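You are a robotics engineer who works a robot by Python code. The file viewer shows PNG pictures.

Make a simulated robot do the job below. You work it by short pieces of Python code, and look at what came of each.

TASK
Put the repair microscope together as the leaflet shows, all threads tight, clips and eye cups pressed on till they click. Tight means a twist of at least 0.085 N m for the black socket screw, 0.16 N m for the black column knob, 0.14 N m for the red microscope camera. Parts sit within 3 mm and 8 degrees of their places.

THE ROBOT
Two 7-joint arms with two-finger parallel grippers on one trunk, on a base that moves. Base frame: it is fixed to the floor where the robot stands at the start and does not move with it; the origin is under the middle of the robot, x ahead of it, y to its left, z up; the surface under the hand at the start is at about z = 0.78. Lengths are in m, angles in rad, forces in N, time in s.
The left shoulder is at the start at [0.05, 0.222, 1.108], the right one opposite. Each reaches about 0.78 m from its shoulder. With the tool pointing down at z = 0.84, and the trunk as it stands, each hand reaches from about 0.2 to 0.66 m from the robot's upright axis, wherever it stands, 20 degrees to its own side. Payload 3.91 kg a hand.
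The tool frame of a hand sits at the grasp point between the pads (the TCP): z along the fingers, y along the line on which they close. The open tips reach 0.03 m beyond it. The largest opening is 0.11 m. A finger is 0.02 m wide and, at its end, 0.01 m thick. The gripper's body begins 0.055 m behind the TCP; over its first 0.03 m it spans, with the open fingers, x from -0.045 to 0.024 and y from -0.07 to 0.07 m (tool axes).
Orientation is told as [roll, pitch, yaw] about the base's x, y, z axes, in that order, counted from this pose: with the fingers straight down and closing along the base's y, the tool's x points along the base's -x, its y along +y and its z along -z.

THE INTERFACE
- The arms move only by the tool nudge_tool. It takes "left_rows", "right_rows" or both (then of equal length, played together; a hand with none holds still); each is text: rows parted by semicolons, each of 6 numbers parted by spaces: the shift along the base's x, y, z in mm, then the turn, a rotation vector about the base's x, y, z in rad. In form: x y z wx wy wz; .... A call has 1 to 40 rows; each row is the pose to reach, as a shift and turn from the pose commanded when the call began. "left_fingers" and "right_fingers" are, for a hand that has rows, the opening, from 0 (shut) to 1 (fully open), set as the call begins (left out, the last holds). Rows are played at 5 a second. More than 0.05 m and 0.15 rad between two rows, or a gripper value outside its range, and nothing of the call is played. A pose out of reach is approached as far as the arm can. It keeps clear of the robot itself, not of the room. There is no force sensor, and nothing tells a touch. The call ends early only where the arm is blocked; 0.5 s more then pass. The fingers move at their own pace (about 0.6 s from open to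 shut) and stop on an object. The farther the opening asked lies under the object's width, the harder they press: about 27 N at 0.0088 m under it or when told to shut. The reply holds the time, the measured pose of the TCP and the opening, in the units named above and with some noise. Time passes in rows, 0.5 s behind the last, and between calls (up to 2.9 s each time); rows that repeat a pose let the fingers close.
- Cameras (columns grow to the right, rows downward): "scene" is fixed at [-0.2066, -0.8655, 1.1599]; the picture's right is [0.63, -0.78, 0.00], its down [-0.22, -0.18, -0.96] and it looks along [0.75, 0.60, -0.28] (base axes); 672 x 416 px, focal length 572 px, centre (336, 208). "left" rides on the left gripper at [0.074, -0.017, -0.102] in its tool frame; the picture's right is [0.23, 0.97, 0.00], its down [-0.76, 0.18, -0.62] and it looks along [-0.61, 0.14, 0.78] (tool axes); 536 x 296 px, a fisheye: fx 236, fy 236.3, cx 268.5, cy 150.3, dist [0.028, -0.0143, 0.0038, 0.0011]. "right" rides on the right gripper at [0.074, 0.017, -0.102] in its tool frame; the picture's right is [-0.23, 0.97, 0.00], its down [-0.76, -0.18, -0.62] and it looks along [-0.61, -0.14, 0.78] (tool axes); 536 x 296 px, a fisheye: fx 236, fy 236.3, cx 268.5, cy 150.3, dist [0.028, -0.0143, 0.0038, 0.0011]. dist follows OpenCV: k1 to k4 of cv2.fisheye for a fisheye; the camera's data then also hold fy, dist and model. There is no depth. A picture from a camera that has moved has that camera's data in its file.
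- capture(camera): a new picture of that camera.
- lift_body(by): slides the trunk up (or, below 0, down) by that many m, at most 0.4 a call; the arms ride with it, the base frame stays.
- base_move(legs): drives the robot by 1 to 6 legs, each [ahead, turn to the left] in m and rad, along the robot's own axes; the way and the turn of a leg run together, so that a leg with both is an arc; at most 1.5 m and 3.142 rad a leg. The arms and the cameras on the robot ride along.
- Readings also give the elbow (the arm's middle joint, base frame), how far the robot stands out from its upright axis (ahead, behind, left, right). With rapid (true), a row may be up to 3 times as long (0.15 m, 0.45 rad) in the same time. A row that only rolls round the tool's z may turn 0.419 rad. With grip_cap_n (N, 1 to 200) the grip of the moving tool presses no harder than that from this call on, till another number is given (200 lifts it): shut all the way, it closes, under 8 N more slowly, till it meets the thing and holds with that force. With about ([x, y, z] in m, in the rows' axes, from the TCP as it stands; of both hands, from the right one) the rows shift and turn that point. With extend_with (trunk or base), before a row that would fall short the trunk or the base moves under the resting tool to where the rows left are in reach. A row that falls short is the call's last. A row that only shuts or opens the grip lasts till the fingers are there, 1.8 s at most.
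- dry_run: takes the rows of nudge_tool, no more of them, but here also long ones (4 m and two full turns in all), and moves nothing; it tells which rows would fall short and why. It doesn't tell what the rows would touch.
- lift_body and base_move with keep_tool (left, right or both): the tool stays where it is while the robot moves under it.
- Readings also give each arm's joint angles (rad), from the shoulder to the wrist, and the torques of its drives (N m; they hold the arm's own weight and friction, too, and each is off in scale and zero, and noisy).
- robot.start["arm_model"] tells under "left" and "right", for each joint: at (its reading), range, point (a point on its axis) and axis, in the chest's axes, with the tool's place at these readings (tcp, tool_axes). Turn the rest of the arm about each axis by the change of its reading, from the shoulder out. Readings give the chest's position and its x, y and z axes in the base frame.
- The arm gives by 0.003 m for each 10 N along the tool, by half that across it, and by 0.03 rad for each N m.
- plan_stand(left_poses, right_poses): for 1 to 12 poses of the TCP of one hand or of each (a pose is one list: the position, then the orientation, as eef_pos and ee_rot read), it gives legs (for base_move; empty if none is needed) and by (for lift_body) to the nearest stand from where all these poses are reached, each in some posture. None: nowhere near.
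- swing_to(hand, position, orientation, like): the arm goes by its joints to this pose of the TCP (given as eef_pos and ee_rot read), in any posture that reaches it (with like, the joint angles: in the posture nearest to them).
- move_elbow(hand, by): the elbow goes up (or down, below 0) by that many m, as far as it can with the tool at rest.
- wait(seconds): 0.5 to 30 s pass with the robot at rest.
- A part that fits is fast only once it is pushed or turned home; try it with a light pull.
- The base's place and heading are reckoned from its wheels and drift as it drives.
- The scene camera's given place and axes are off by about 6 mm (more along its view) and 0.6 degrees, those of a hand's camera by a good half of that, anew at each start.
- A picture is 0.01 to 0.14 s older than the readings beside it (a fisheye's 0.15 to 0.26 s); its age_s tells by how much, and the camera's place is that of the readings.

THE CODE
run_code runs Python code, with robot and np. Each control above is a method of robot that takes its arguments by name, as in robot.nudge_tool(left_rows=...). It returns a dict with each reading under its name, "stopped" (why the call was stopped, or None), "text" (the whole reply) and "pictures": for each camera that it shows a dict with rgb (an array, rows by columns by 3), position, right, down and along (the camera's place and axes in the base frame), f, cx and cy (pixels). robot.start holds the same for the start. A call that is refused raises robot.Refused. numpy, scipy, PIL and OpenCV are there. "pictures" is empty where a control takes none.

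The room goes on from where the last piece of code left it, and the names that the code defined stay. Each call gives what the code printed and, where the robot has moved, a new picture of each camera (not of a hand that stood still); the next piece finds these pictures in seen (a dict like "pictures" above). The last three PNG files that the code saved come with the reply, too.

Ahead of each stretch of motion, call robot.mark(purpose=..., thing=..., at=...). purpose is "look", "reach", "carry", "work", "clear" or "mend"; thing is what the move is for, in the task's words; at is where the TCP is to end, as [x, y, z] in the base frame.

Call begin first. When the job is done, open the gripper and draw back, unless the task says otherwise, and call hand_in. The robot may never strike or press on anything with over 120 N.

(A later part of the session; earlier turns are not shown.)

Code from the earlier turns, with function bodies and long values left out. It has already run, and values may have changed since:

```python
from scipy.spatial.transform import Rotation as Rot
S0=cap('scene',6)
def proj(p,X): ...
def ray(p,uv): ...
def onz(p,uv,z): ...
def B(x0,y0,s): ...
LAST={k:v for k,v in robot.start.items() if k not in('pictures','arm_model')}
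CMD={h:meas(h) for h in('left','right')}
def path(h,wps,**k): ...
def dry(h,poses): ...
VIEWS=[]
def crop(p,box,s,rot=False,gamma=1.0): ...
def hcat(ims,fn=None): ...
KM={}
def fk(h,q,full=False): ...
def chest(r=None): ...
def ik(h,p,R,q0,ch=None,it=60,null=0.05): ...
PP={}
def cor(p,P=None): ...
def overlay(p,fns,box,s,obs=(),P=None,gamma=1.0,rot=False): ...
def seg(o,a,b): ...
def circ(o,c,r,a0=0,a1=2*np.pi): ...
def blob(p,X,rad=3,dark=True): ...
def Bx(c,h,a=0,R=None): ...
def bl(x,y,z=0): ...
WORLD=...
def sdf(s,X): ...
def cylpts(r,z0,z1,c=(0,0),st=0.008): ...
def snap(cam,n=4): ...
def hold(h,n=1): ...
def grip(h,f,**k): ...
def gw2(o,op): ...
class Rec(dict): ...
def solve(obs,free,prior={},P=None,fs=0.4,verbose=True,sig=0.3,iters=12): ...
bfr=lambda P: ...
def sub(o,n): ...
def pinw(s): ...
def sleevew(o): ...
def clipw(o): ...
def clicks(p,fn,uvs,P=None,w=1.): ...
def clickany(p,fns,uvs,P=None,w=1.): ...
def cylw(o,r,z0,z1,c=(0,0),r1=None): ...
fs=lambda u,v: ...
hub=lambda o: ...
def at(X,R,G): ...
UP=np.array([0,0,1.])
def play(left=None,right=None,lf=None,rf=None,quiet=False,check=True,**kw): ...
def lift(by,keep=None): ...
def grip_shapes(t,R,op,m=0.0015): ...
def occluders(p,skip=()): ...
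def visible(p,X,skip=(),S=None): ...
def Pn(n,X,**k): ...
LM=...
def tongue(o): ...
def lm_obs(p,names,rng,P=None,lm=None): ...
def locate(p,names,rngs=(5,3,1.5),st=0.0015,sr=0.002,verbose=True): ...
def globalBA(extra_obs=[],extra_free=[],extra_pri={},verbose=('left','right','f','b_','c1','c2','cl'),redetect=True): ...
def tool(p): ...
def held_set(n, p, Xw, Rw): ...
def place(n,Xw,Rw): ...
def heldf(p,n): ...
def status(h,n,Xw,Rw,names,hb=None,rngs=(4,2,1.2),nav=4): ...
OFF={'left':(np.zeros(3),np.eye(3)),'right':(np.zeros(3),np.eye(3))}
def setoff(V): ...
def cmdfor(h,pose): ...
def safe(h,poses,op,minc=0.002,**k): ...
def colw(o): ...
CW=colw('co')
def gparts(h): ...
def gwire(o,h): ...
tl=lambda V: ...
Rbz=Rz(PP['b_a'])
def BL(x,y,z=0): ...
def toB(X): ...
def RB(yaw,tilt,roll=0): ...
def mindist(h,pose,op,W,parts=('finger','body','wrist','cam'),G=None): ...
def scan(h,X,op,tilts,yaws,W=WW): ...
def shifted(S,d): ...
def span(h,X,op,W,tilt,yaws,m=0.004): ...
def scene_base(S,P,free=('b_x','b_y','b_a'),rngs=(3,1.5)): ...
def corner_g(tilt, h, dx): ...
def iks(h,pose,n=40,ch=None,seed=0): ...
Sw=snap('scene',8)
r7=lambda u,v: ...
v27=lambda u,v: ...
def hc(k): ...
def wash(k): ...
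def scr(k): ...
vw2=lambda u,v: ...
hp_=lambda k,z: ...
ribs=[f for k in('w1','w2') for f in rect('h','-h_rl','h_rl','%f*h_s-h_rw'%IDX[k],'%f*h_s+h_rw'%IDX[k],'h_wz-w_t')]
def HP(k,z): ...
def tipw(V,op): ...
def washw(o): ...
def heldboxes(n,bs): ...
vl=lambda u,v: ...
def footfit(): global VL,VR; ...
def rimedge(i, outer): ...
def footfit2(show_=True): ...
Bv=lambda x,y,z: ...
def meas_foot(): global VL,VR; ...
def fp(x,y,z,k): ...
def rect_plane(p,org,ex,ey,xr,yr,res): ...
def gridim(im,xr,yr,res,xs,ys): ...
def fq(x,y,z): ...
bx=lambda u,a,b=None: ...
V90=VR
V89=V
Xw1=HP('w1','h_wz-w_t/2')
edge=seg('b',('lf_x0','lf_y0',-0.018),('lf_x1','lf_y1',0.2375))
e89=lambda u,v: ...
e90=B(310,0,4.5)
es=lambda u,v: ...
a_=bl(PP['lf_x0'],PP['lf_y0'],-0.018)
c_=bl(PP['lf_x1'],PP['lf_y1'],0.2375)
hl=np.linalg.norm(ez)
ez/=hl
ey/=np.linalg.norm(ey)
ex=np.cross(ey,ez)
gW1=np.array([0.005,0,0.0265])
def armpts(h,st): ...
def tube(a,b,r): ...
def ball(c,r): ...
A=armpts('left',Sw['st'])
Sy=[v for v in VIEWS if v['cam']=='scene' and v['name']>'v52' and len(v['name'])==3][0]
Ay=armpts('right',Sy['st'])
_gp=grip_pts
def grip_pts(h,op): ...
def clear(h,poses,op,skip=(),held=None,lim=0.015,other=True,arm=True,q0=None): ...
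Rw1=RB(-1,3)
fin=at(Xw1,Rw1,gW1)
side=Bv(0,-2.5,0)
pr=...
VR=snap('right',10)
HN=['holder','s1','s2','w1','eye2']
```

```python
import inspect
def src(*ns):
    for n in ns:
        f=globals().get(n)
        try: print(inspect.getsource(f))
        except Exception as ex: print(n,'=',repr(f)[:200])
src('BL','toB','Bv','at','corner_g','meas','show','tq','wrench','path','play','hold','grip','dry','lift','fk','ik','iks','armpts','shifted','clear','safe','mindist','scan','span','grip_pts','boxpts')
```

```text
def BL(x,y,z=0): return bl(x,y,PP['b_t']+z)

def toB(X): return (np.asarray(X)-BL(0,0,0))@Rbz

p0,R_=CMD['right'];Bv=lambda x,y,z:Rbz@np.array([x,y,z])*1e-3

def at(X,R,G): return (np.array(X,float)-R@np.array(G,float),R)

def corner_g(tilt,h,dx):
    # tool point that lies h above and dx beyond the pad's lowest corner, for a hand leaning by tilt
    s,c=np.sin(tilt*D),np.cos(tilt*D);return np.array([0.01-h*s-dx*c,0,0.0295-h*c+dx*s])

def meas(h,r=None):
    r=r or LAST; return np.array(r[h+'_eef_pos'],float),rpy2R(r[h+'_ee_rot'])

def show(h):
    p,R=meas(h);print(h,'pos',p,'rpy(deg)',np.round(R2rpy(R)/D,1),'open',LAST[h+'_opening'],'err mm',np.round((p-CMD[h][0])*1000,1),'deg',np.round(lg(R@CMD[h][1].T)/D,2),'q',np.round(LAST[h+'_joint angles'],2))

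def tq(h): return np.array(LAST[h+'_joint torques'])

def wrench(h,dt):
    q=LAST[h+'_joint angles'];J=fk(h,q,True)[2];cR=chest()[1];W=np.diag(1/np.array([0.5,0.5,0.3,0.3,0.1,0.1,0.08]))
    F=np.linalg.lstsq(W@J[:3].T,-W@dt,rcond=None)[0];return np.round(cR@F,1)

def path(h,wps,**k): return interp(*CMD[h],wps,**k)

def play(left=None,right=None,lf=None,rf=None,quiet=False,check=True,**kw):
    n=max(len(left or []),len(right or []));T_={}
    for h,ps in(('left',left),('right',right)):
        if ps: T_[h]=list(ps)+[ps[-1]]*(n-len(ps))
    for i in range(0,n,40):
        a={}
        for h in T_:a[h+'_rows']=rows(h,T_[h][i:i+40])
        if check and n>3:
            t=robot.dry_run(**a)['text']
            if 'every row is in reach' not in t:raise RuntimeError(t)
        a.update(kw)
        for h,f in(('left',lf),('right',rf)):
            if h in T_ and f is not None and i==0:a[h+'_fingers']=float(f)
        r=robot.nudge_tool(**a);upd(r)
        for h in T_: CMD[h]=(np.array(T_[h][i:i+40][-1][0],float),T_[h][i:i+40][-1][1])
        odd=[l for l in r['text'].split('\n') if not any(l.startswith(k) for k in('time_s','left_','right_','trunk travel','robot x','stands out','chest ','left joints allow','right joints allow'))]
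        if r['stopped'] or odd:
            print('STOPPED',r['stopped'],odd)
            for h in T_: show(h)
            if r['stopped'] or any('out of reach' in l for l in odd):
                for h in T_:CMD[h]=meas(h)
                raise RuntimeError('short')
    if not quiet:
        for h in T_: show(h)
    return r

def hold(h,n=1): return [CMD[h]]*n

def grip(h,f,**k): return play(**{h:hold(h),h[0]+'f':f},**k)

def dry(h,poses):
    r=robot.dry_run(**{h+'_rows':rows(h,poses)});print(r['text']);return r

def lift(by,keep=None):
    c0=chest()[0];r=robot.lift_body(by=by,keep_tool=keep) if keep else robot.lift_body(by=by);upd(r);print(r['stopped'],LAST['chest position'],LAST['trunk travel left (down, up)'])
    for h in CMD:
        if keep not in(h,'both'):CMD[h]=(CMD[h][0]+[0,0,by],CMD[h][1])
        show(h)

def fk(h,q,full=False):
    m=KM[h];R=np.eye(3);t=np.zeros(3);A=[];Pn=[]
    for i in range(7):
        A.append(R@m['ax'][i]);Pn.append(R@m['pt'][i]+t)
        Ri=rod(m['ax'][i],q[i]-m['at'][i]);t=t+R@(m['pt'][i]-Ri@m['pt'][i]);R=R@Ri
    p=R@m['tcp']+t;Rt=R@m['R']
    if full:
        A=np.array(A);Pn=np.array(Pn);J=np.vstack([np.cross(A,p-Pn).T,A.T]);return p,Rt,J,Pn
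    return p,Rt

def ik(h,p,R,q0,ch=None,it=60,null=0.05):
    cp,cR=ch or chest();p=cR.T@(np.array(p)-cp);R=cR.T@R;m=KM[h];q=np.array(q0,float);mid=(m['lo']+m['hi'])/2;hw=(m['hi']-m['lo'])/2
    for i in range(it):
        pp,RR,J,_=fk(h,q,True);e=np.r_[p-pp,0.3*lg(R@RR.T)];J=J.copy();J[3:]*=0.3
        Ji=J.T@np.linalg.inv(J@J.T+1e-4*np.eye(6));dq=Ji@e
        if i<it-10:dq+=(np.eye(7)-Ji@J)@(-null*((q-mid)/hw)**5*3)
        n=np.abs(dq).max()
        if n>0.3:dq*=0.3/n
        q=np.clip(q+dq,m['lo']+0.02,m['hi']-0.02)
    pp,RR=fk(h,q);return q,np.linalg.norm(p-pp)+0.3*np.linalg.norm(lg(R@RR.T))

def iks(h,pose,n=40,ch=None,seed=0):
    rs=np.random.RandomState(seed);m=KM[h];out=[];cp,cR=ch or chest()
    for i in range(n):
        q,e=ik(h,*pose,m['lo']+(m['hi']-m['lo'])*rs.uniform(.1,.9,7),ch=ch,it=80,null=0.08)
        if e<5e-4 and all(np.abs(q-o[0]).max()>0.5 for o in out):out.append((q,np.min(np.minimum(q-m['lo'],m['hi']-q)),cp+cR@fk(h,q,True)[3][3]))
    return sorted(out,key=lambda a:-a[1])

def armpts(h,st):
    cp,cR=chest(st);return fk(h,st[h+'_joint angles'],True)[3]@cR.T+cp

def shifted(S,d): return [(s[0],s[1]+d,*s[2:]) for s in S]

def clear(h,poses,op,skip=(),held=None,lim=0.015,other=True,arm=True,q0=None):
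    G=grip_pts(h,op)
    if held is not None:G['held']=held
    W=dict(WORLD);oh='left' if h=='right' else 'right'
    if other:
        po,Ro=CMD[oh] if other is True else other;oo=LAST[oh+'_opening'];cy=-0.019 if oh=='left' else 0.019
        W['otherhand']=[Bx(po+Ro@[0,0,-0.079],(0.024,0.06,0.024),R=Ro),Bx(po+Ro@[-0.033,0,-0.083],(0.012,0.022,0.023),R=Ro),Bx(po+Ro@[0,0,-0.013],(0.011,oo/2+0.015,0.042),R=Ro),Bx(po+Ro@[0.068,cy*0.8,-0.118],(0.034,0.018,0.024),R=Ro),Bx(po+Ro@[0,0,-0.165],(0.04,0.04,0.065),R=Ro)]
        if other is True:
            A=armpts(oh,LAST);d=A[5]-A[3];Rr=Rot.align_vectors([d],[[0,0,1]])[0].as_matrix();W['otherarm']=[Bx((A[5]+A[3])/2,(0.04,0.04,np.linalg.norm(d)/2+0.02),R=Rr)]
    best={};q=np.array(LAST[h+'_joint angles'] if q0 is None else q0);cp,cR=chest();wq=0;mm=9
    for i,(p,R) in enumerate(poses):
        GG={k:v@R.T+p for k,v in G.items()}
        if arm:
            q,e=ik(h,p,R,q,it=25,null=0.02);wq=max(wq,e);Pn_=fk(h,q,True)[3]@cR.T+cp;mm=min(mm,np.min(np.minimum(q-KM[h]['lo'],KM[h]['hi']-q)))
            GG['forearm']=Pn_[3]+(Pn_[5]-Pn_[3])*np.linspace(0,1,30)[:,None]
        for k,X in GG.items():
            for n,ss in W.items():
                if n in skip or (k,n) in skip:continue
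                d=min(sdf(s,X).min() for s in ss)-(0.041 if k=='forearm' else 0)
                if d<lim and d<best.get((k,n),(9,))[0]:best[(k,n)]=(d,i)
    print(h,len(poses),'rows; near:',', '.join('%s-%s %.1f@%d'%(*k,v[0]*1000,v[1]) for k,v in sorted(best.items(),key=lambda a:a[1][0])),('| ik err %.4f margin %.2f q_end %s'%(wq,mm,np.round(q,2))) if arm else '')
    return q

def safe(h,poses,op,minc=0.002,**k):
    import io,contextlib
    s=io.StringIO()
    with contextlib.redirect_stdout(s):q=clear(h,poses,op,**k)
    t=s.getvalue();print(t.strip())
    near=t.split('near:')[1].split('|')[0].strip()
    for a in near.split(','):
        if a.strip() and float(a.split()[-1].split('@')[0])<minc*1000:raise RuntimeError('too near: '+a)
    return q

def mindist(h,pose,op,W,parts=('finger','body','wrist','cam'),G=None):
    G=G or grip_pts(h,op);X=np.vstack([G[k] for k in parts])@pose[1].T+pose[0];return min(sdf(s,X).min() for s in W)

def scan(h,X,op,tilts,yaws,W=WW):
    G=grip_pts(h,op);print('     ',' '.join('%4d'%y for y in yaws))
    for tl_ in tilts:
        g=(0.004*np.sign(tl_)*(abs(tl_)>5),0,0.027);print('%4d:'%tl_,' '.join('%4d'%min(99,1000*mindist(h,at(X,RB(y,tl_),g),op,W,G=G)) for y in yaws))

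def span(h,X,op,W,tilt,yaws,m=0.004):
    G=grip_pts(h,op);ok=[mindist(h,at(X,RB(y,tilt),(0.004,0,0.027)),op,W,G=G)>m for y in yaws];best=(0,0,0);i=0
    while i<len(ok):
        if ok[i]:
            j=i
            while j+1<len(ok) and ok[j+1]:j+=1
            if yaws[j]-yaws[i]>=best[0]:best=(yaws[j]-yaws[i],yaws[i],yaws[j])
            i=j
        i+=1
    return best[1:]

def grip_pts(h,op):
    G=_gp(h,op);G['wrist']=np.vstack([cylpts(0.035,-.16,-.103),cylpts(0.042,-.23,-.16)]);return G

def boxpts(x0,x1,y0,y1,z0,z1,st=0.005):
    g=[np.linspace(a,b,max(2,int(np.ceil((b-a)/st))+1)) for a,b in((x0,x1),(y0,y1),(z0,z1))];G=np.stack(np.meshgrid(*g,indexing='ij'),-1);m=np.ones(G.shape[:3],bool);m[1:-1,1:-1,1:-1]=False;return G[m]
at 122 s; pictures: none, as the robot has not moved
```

```python
S=snap('scene',2);VL=snap('left',2)
hcat([crop(S,(0,0,672,416),1.6)],'a.png')
hcat([crop(VL,(0,0,536,296),2)],'b.png')
hcat([crop(VR,(0,0,536,296),2)],'c.png')
print(fin if 'fin' in globals() else None, Xw1, gW1)
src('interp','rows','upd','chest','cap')
```

```text
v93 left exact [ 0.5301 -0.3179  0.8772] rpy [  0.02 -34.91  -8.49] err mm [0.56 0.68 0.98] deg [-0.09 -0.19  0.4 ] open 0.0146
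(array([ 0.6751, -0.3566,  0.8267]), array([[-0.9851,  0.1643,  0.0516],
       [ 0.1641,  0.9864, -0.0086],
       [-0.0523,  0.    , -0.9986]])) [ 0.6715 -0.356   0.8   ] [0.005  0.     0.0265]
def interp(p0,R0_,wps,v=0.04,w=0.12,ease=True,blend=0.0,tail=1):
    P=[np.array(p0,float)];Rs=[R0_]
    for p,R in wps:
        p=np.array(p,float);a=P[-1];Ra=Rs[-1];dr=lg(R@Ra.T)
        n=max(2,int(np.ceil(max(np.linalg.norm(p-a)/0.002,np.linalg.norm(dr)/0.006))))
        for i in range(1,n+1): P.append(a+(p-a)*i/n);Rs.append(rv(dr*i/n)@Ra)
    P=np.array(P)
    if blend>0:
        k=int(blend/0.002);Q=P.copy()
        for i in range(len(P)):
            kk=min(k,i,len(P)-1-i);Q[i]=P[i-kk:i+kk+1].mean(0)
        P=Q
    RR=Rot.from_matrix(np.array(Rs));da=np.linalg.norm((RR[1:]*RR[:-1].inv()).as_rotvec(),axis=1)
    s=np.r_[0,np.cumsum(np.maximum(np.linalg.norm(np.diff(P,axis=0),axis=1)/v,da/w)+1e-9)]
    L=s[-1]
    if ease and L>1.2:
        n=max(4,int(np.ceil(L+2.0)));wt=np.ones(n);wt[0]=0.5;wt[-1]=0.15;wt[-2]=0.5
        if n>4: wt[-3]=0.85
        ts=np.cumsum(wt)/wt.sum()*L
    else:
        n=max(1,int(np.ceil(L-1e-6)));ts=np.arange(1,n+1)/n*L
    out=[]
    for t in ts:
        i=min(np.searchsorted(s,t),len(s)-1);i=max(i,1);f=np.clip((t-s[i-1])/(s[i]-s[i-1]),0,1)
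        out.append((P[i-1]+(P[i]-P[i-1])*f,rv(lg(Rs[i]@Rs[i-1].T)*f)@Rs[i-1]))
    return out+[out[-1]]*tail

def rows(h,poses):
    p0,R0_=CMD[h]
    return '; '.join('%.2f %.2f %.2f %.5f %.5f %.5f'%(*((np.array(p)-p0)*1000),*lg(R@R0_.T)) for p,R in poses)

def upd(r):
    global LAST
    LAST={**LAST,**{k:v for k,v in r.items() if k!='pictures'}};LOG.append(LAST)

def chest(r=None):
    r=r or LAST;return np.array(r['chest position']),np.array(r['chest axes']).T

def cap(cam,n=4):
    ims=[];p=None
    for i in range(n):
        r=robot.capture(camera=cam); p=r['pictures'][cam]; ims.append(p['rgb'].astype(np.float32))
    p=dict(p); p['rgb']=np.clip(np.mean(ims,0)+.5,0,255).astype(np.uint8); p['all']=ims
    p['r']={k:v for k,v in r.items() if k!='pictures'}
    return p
at 122 s; pictures: a.png, b.png, c.png
```

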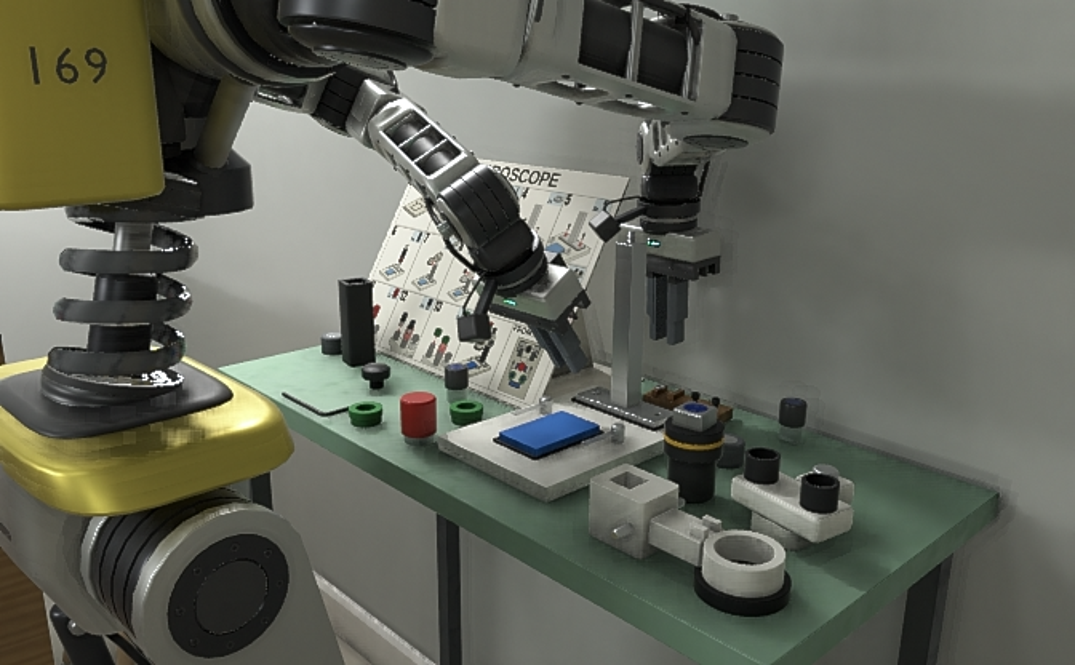

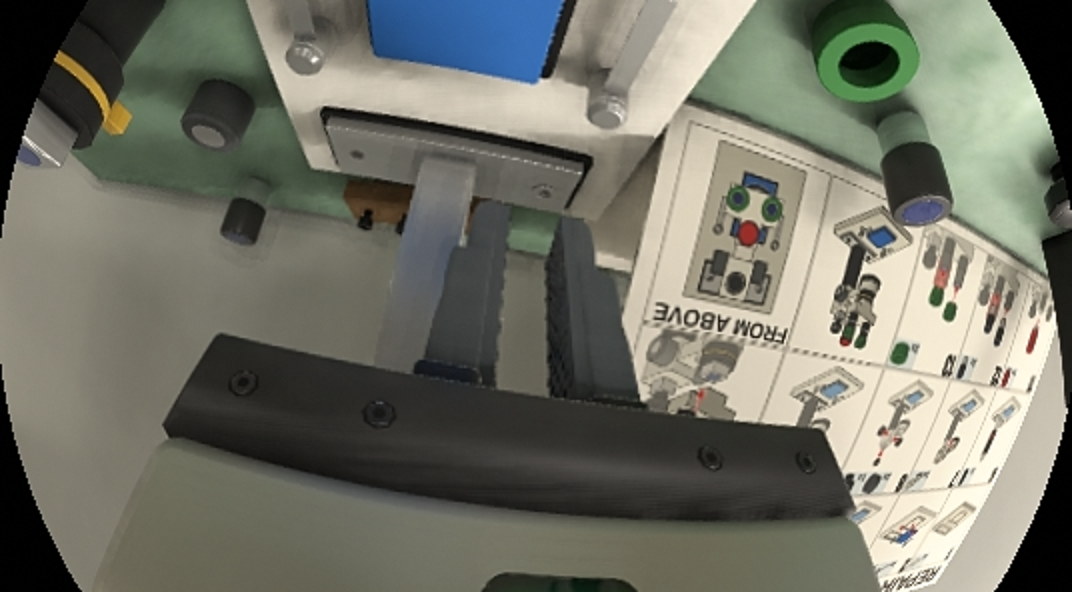

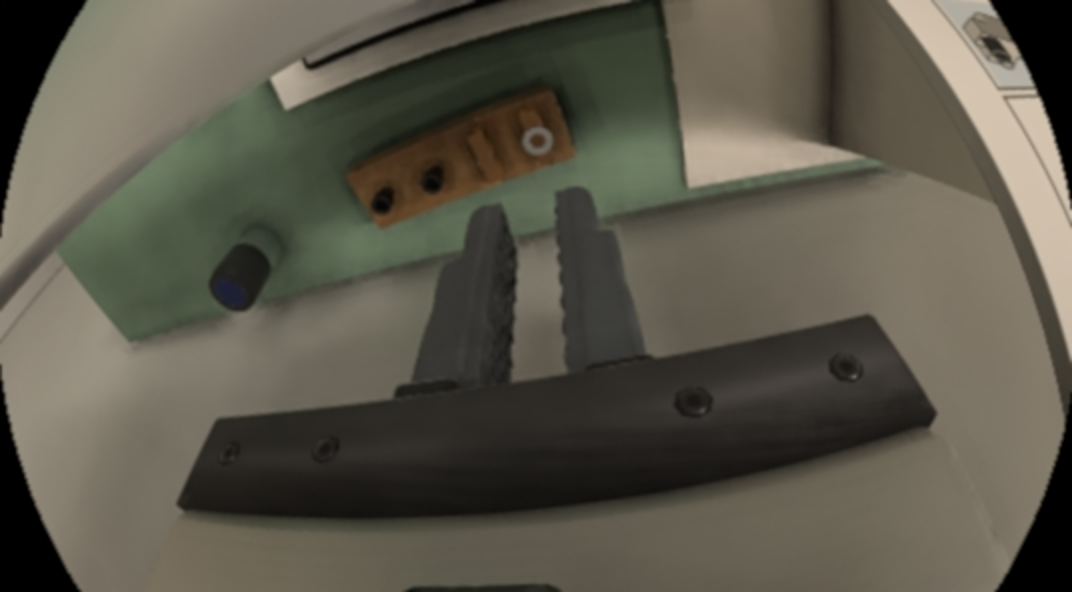

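```python
Rw1=RB(-1,3);gW1=np.array([0.005,0,0.0265]);Xw1=HP('w1','h_wz-w_t/2');fin=at(Xw1,Rw1,gW1)
c=cmdfor('right',(fin[0]+UP*0.008,fin[1]))
mid=cmdfor('right',(fin[0]+UP*0.03+Bv(0,-1,0),fin[1]))
P_=path('right',[mid,c],v=0.02,tail=3)
safe('right',[(p+OFF['right'][0],OFF['right'][1]@R) for p,R in P_],0.0149,skip=('w1','holder'))
robot.mark(purpose='reach',thing='washer',at=[float(x) for x in fin[0]])
play(right=P_)
VR=snap('right',4);locate(VR,HN);setoff(VR)
t,R=tool(VR);print('washer in tool',np.round((Xw1-t)@R*1000,1),OFF['right'][0]*1000)
u=proj(cor(VR),Xw1)
Pn('ww',HP('w1','h_wz'))
hcat([crop(VR,bx(u,50,35),7),overlay(VR,[circ('ww',(0,0,0),'w_o'),circ('ww',(0,0,0),'w_i')]+tipw(VR,0.0163),bx(u,50,35),7)],'a.png')
```

```text
right 8 rows; near: body-leaflet 7.5@1, cam-column 8.6@0, forearm-column 14.5@7 | ik err 0.0000 margin 0.54 q_end [ 1.18  0.14 -1.51  0.89  1.22 -1.3   0.83]
right pos [ 0.6773 -0.3551  0.8365] rpy(deg) [-0.3 -2.7 -9.2] open 0.0149 err mm [1.5 0.2 0.1] deg [0.05 0.29 0.22] q [ 1.26  0.12 -1.69  0.86  1.39 -1.23  0.84]
v94 right exact [ 0.6759 -0.3538  0.8363] rpy [-0.38 -2.72 -9.29] err mm [ 0.01  1.5  -0.09] deg [-0.05  0.27  0.15] open 0.0149
n 113 mad px 0.48 v94_tx=1.0(0.3) v94_rx=4.0(1.4) v94_ty=-3.8(0.2) v94_ry=0.6(1.8) v94_tz=-1.6(0.3) v94_rz=-0.2(1.1)
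washer in tool [ 7.   0.4 34.3] [ 0.9611 -1.8999 -1.8894]
at 124 s; pictures: scene, right, a.png
```

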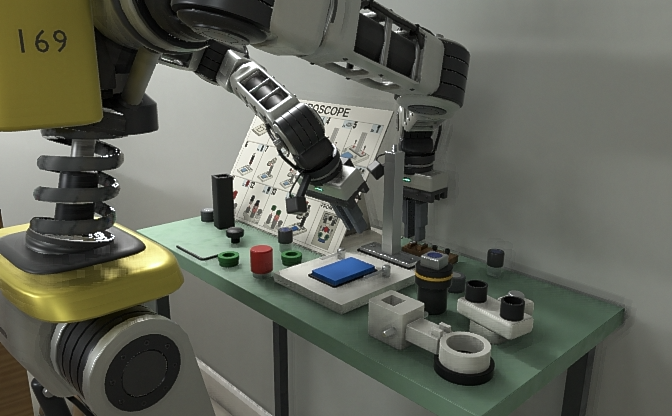

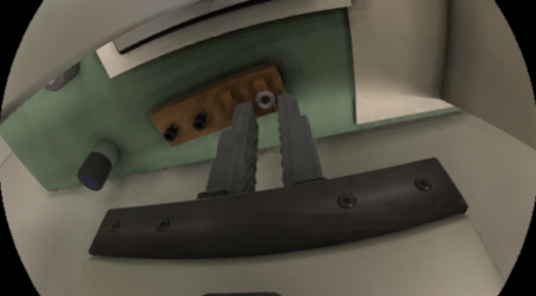

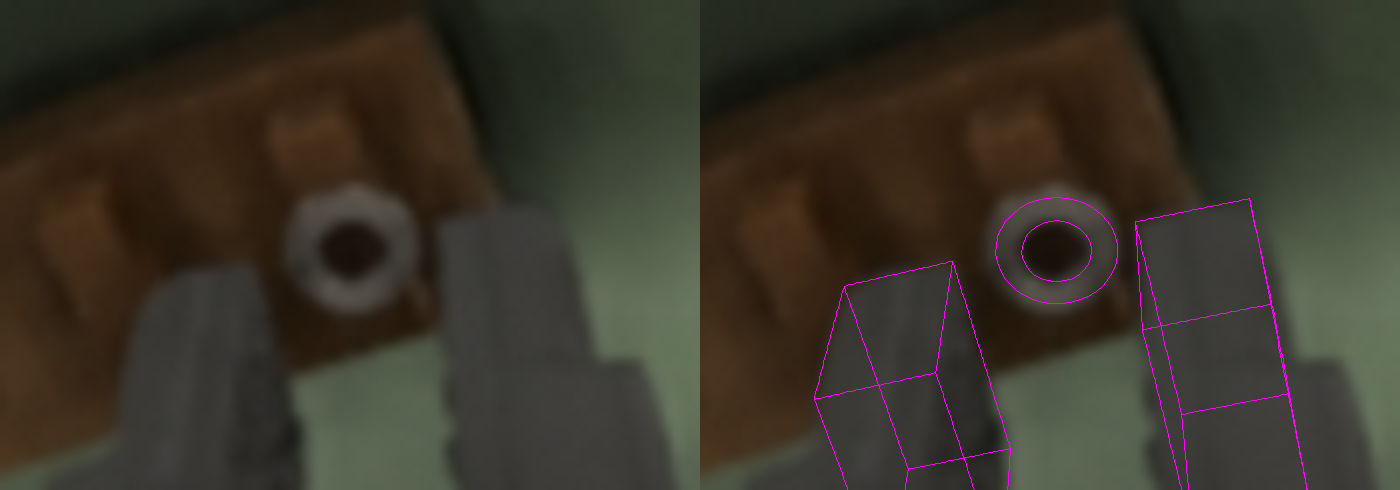

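```python
gW1=np.array([0.0055,0,0.0268]);fin=at(Xw1,Rw1,gW1);c=cmdfor('right',fin)
play(right=path('right',[c],v=0.006,tail=2))
V=snap('right',3);locate(V,HN);t,R=tool(V);print('washer in tool',np.round((Xw1-t)@R*1000,1))
u=proj(cor(V),Xw1)
hcat([crop(V,bx(u,50,35),7),overlay(V,[circ('ww',(0,0,0),'w_o'),circ('ww',(0,0,0),'w_i')]+tipw(V,0.0163),bx(u,50,35),7)],'a.png')
e=(Xw1-t)@R-gW1
if abs(e[1])<0.0015 and abs(e[2])<0.0012 and abs(e[0])<0.0025:
    grip('right',0,grip_cap_n=10)
    print(LAST['right_opening'])
    V2=snap('right',4);locate(V2,['holder','s1','s2','eye2']);t,R=tool(V2)
    hcat([crop(V2,bx(u,50,35),7),overlay(V2,[circ('ww',(0,0,0),'w_o'),circ('ww',(0,0,0),'w_i')]+tipw(V2,0.0121),bx(u,50,35),7)],'b.png')
```

```text
right pos [ 0.6755 -0.3544  0.8295] rpy(deg) [-0.3 -3.3 -9.5] open 0.015 err mm [0.9 0.4 0.6] deg [-0.2   0.1   0.06] q [ 1.25  0.12 -1.69  0.86  1.38 -1.21  0.86]
v95 right exact [ 0.675  -0.3549  0.8289] rpy [-0.3  -3.34 -9.65] err mm [ 0.41 -0.08 -0.06] deg [-0.17  0.02 -0.08] open 0.015
n 113 mad px 0.54 v95_tx=0.2(0.3) v95_rx=5.4(1.5) v95_ty=-2.9(0.2) v95_ry=1.0(1.8) v95_tz=-0.6(0.3) v95_rz=-1.7(1.2)
washer in tool [ 5.3  0.7 27.8]
right pos [ 0.6754 -0.3542  0.8293] rpy(deg) [-0.3 -3.3 -9.5] open 0.0111 err mm [0.8 0.6 0.4] deg [-0.2   0.1   0.06] q [ 1.28  0.12 -1.74  0.87  1.42 -1.2   0.87]
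0.0111
v96 right exact [ 0.675  -0.3547  0.8288] rpy [-0.29 -3.35 -9.63] err mm [ 0.33  0.07 -0.16] deg [-0.16  0.01 -0.06] open 0.0111
n 82 mad px 0.37 v96_tx=-0.4(0.3) v96_rx=4.7(1.5) v96_ty=-2.9(0.2) v96_ry=-0.4(1.8) v96_tz=-1.0(0.3) v96_rz=-1.1(1.3)
at 126 s; pictures: scene, right, a.png, b.png
```

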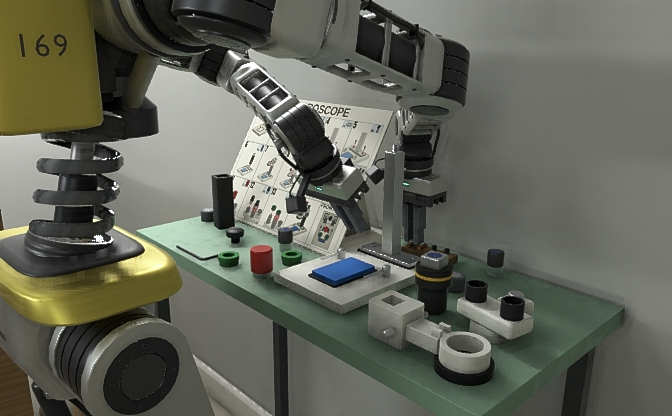

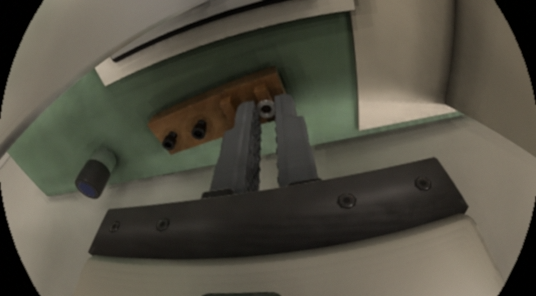

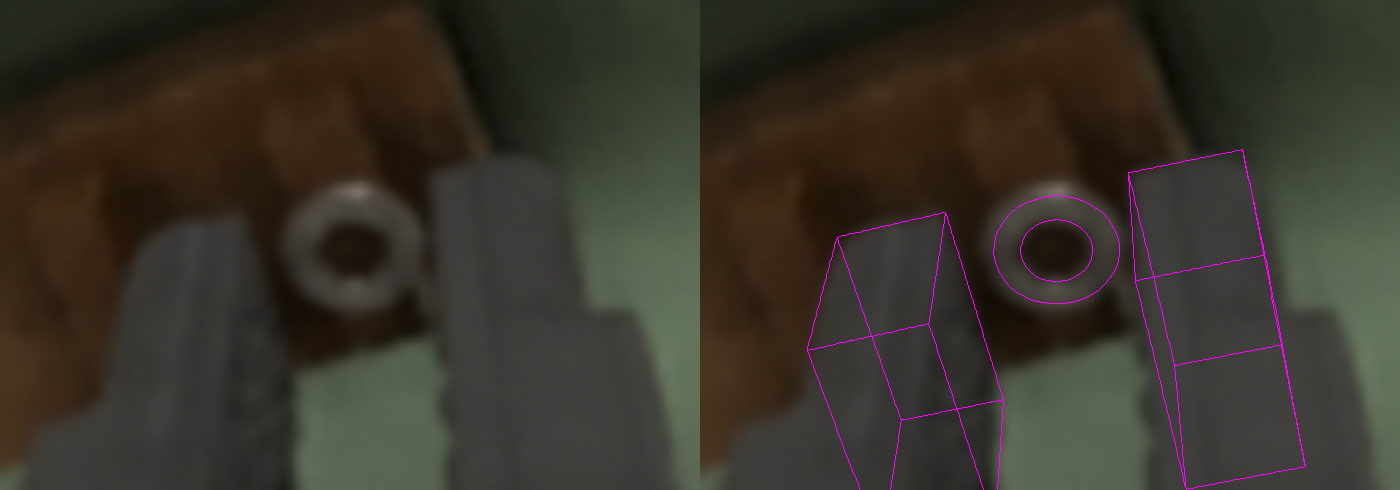

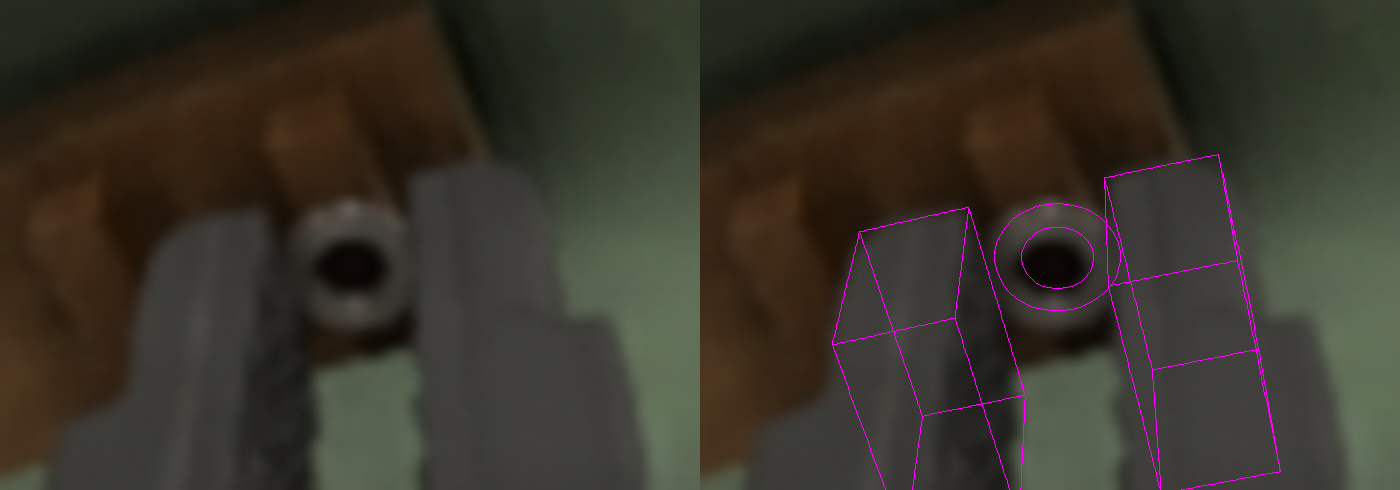

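```python
setoff(V2);WORLD.pop('w1',None);LM.pop('w1',None);HN=['holder','s1','s2','eye2']
t,R=tool(V2);u0=blob(V2,Xw1+UP*0.002,3.0);print(u0)
# washer centre: on this ray, near its old xy
q=cor(V2);d=ray(q,u0);
for z in(0.8008,0.802,0.803,0.804):
    X=onz(q,u0,z);print(z,np.round((X-t)@R*1000,1),np.round((X-HP('w1','h_wz'))*1000,1))
holeR=BL(0,-0.045,0.008);print(holeR)
def tp(h,P_): return [(p+OFF[h][0],OFF[h][1]@R) for p,R in P_]
gW1=np.array([0.0054,0,0.0255])
Rg_=RB(90,17)
p0=CMD['right'][0]
wps=[(p0+UP*0.02+Bv(0,-1,0),CMD['right'][1]),(p0+UP*0.105+Bv(0,-3,0),CMD['right'][1]),
     cmdfor('right',at(BL(0.075,-0.04,0.115),RB(15,8),gW1)),cmdfor('right',at(BL(0.03,-0.07,0.075),RB(60,15),gW1)),cmdfor('right',at(holeR+Bv(0,-3,30),Rg_,gW1)),cmdfor('right',at(holeR+UP*0.016,Rg_,gW1))]
P_=path('right',wps,v=0.03,w=0.13,blend=0.012,tail=3)
clear('right',tp('right',P_),0.011,skip=('holder',))
clear('right',[at(holeR+UP*0.004,Rg_,gW1)],0.0145,q0=LAST['right_joint angles'])
```

```text
[268.2469 108.0744]
0.8008 [ 4.5  1.3 26.6] [0.4 0.6 0. ]
0.802 [ 5.1  1.5 25.4] [-0.3  0.9  1.2]
0.803 [ 5.6  1.6 24.3] [-0.8  1.1  2.2]
0.804 [ 6.2  1.7 23.3] [-1.4  1.3  3.2]
[ 0.581  -0.4073  0.8055]
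right 22 rows; near: body-column -1.6@7, body-leaflet 7.0@1, cam-column 9.2@1, finger-column 10.8@18 | ik err 0.0000 margin 0.56 q_end [ 1.05  0.66 -1.4   1.55  1.36 -1.18 -0.71]
right 1 rows; near: finger-column -1.2@0, finger-base 7.1@0, body-column 10.1@0 | ik err 0.0000 margin 0.84 q_end [ 1.24  0.65 -1.72  1.52  1.52 -0.98 -0.69]
at 126 s; pictures: none, as the robot has not moved
```

```python
wps=[(p0+UP*0.02+Bv(0,-1,0),CMD['right'][1]),(p0+UP*0.108+Bv(0,-3,0),CMD['right'][1]),
     cmdfor('right',at(BL(0.085,-0.045,0.12),RB(12,6),gW1)),cmdfor('right',at(BL(0.05,-0.085,0.085),RB(55,14),gW1)),cmdfor('right',at(holeR+Bv(2,-8,35),Rg_,gW1)),cmdfor('right',at(holeR+UP*0.016,Rg_,gW1))]
P_=path('right',wps,v=0.03,w=0.13,blend=0.012,tail=3)
safe('right',tp('right',P_),0.011,skip=('holder',),minc=0.005)
robot.mark(purpose='carry',thing='washer',at=[float(x) for x in at(holeR+UP*0.005,Rg_,gW1)[0]])
play(right=P_)
VR=snap('right',4);VL=snap('left',4)
hcat([crop(VR,(0,0,536,296),2)],'a.png');hcat([crop(VL,(100,20,340,150),4.5)],'b.png')
```

```text
right 22 rows; near: body-leaflet 7.0@1, cam-column 9.1@1, body-column 10.1@18, finger-column 10.8@18 | ik err 0.0000 margin 0.56 q_end [ 1.05  0.66 -1.4   1.55  1.36 -1.18 -0.71]
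right pos [ 0.5796 -0.4077  0.8475] rpy(deg) [ -0.2 -16.8  81.6] open 0.0111 err mm [-1.  -0.6 -1.3] deg [-0.12 -0.14 -0.07] q [ 1.25  0.65 -1.71  1.54  1.5  -1.   -0.67]
v97 right exact [ 0.5794 -0.4056  0.8463] rpy [ -0.15 -16.92  81.72] err mm [-1.25  1.52 -2.51] deg [ 0.01 -0.13  0.01] open 0.0111
v98 left exact [ 0.5301 -0.3179  0.8772] rpy [  0.02 -34.91  -8.49] err mm [0.56 0.68 0.98] deg [-0.09 -0.19  0.4 ] open 0.0146
at 131 s; pictures: scene, right, a.png, b.png
```

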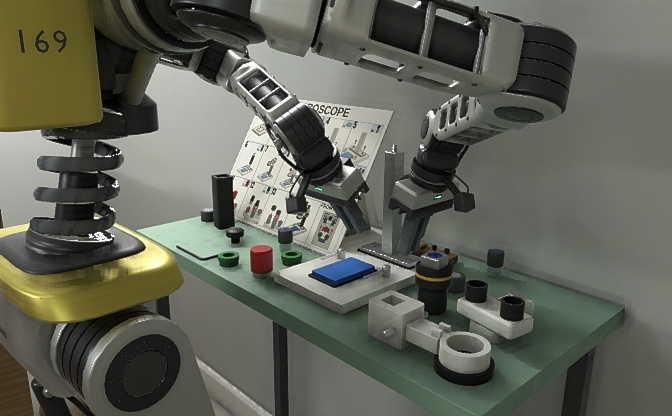

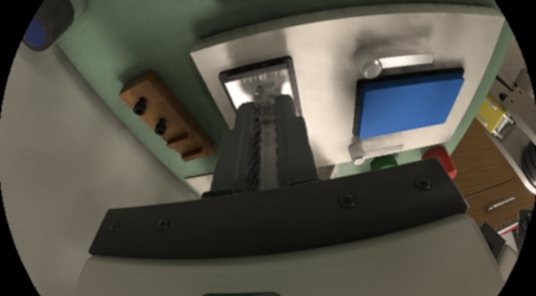

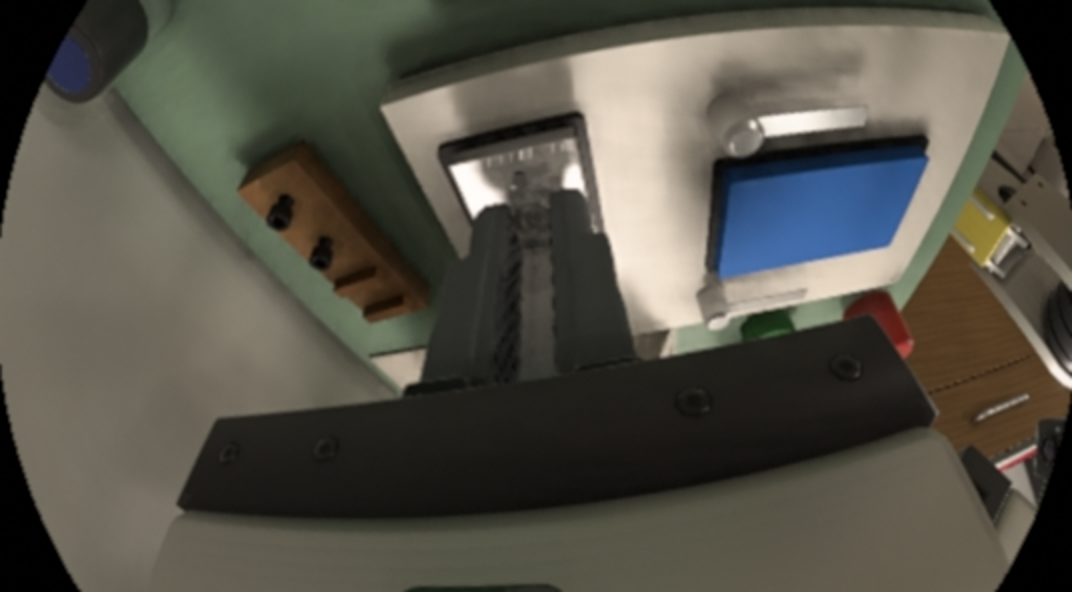

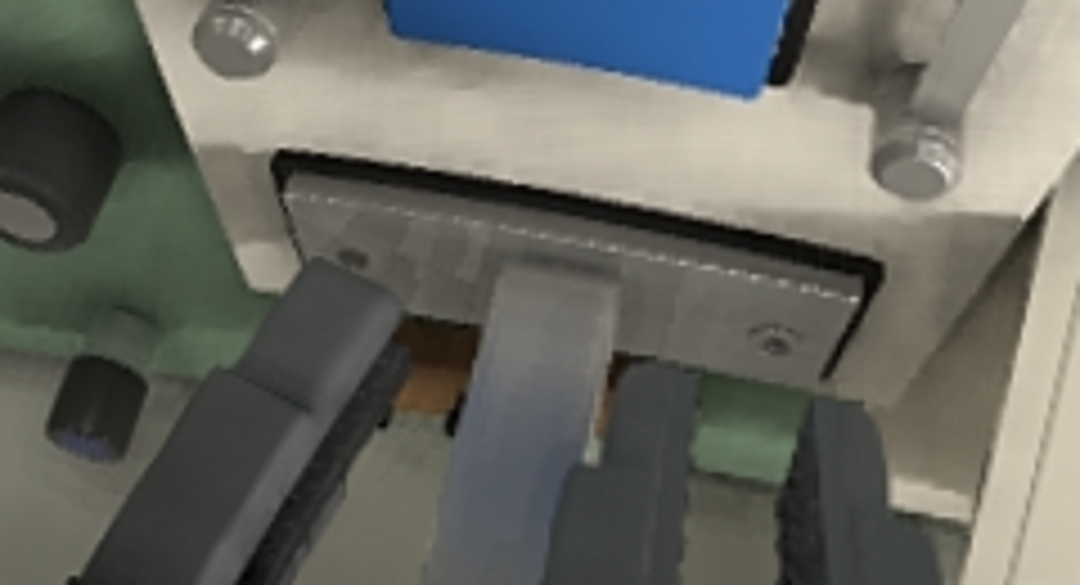

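```python
locate(VR,['base','rimo','mat','holder','s1','s2']);setoff(VR);t,R=tool(VR)
print('washer - hole (base axes)',np.round((t+R@gW1-holeR)@Rbz*1000,2),'OFF',OFF['right'][0]*1000)
locate(VL,['base','rimo','mat','fk2','eye2','cup2'])
Pn('ww',t+R@gW1+UP*0.0008,rx=0,ry=0)
u=proj(cor(VR),holeR+UP*0.008);uL=proj(cor(VL),holeR+UP*0.008)
F=CW['holes']+CW['foot']+[circ('ww',(0,0,0),0.006),circ('ww',(0,0,0),'w_i')]+tipw(VR,0.0125)
hcat([crop(VR,bx(u,50,35),7,gamma=0.7),overlay(VR,F,bx(u,50,35),7,gamma=0.7)],'a.png')
hcat([crop(VL,bx(uL,35,30),10),overlay(VL,F,bx(uL,35,30),10)],'b.png')
```

```text
n 207 mad px 0.29 v97_tx=-0.6(0.1) v97_rx=1.7(0.7) v97_ty=-1.9(0.1) v97_ry=3.1(0.5) v97_tz=0.3(0.1) v97_rz=-1.5(0.5)
washer - hole (base axes) [-2.25  1.76 15.14] OFF [-1.9664 -0.3315 -2.1583]
n 171 mad px 0.25 v98_tx=-1.2(0.1) v98_rx=3.3(0.7) v98_ty=-0.8(0.2) v98_ry=-0.8(0.8) v98_tz=-0.1(0.1) v98_rz=-0.1(0.6)
at 131 s; pictures: a.png, b.png
```

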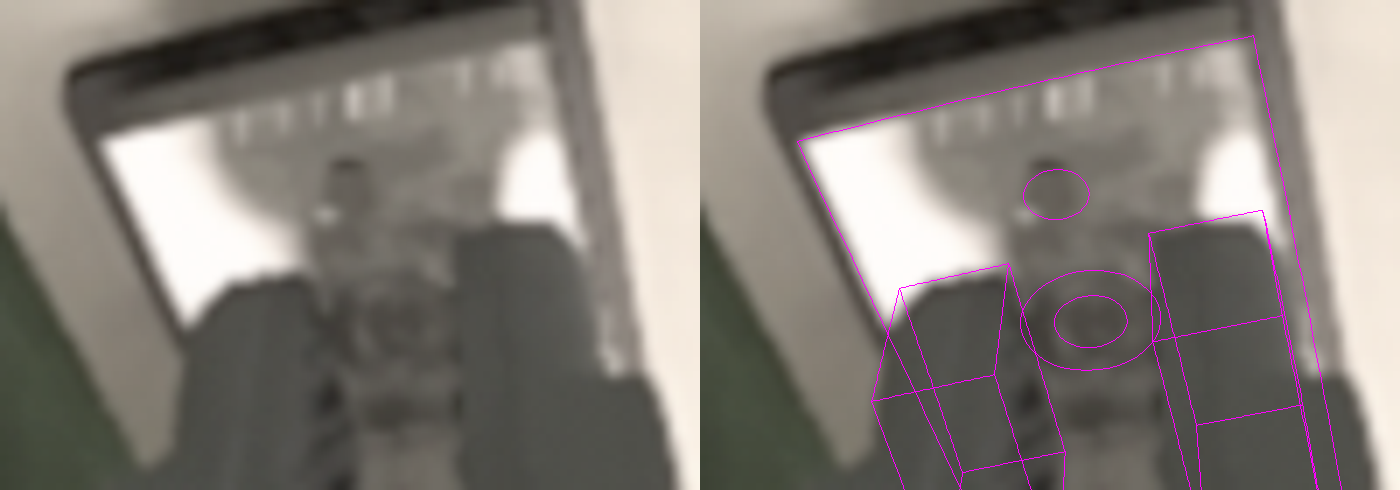

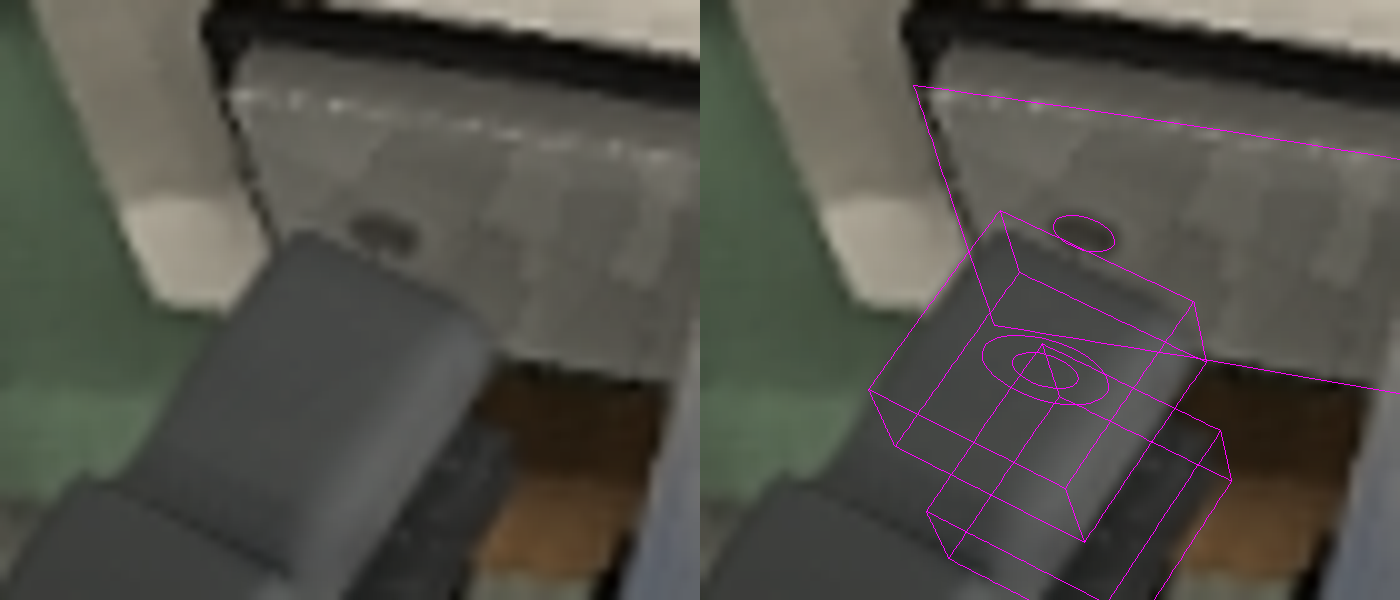

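```python
fin=at(holeR+Bv(0,0.3,5.6),Rg_,gW1);c=cmdfor('right',fin)
play(right=path('right',[c],v=0.005,tail=3))
VR=snap('right',4);VL=snap('left',4)
locate(VR,['base','rimo','mat','holder','s1','s2']);t,R=tool(VR)
print('washer - hole (base axes)',np.round((t+R@gW1-holeR)@Rbz*1000,2))
locate(VL,['base','rimo','mat','fk2','eye2','cup2'])
Pn('ww',t+R@gW1+UP*0.0008,rx=0,ry=0)
u=proj(cor(VR),holeR+UP*0.004);uL=proj(cor(VL),holeR+UP*0.004)
F=CW['holes']+CW['foot']+[circ('ww',(0,0,0),0.006),circ('ww',(0,0,0),'w_i')]+tipw(VR,0.0125)
hcat([crop(VR,bx(u,50,35),7,gamma=0.7),overlay(VR,F,bx(u,50,35),7,gamma=0.7)],'a.png')
hcat([crop(VL,bx(uL,35,30),10),overlay(VL,F,bx(uL,35,30),10)],'b.png')
```

```text
right pos [ 0.5831 -0.4081  0.8389] rpy(deg) [ -0.3 -16.8  81.6] open 0.0111 err mm [ 0.5  0.8 -0.3] deg [-0.14 -0.2  -0.05] q [ 1.23  0.64 -1.71  1.51  1.5  -0.99 -0.69]
v99 right exact [ 0.5826 -0.4089  0.838 ] rpy [ -0.18 -16.82  81.68] err mm [-0.03  0.03 -1.23] deg [-0.09 -0.11  0.01] open 0.0111
v100 left exact [ 0.5301 -0.3178  0.8771] rpy [  0.02 -34.9   -8.48] err mm [0.55 0.79 0.97] deg [-0.09 -0.19  0.4 ] open 0.0146
n 179 mad px 0.35 v99_tx=-0.9(0.1) v99_rx=1.0(1.2) v99_ty=-0.2(0.1) v99_ry=4.0(0.5) v99_tz=-0.6(0.2) v99_rz=0.4(0.5)
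washer - hole (base axes) [0.58 0.6  5.87]
n 169 mad px 0.25 v100_tx=-1.3(0.1) v100_rx=3.7(0.7) v100_ty=-1.0(0.2) v100_ry=-1.2(0.8) v100_tz=-0.2(0.1) v100_rz=0.1(0.6)
at 132 s; pictures: scene, right, a.png, b.png
```

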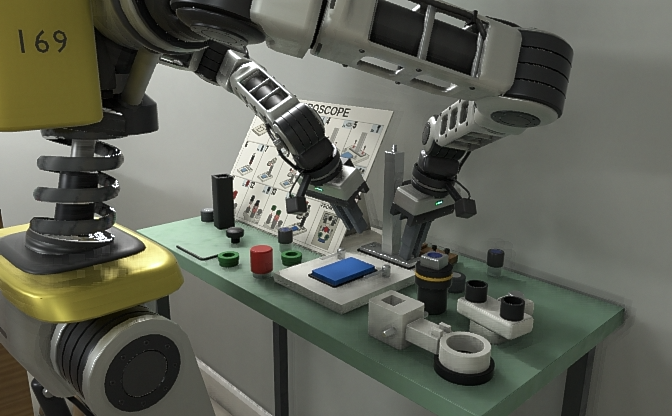

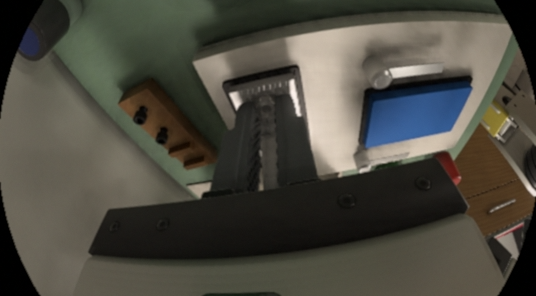

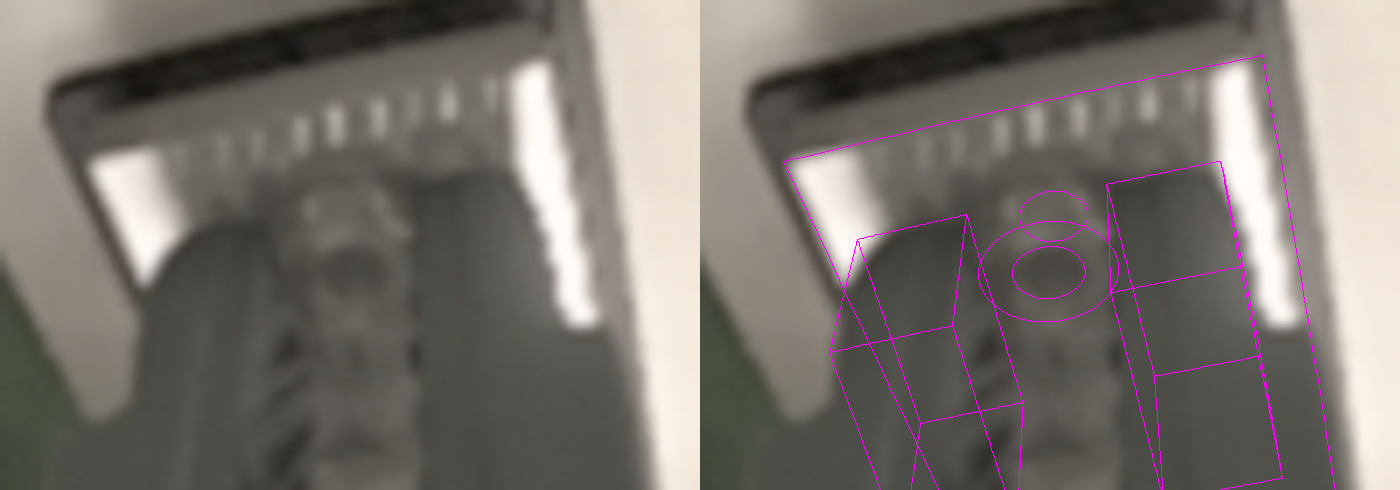

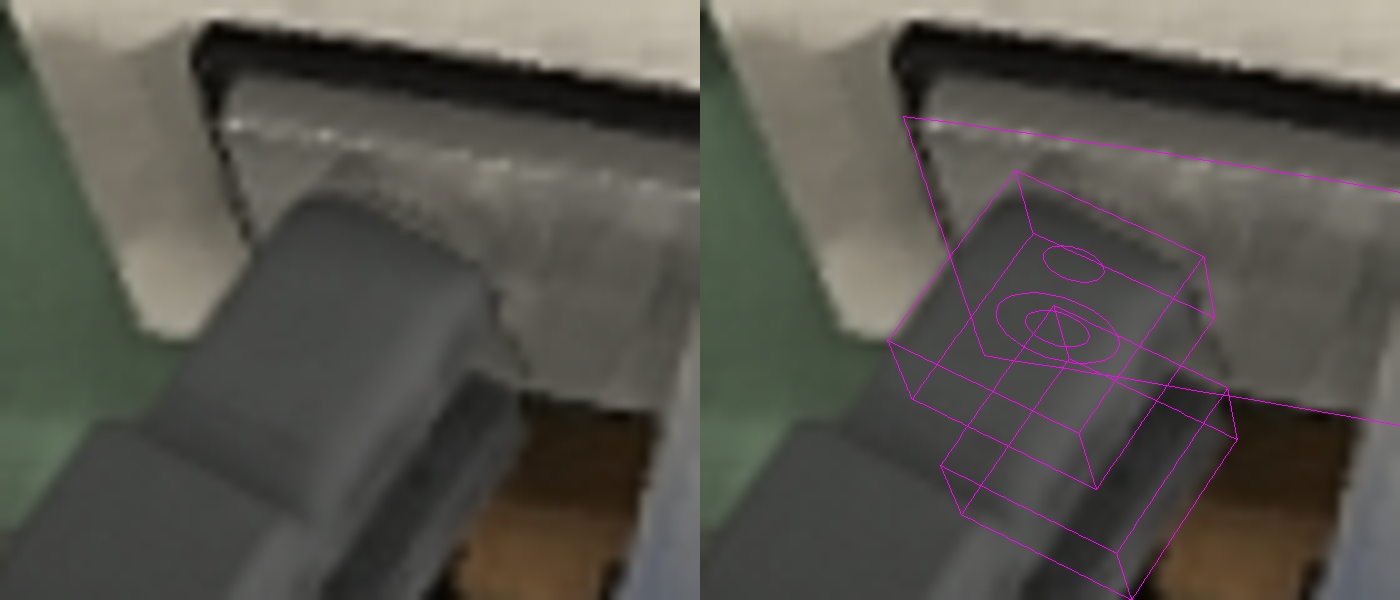

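```python
robot.mark(purpose='clear',thing='washer',at=[float(x) for x in CMD['right'][0]+UP*0.02])
play(right=hold('right',2),rf=0.0145/0.11,grip_cap_n=4)
V=snap('right',4)
u=proj(cor(VR),holeR+UP*0.004)
hcat([crop(VR,bx(u,50,35),7,gamma=0.7),crop(V,bx(u,50,35),7,gamma=0.7)],'a.png')
```

```text
right pos [ 0.5831 -0.4081  0.8389] rpy(deg) [ -0.3 -16.8  81.6] open 0.0143 err mm [ 0.5  0.8 -0.3] deg [-0.14 -0.2  -0.05] q [ 1.23  0.64 -1.71  1.51  1.5  -0.99 -0.69]
v101 right exact [ 0.5826 -0.4089  0.8381] rpy [ -0.18 -16.82  81.68] err mm [-0.03  0.03 -1.13] deg [-0.09 -0.11  0.01] open 0.0143
at 133 s; pictures: scene, right, a.png
```

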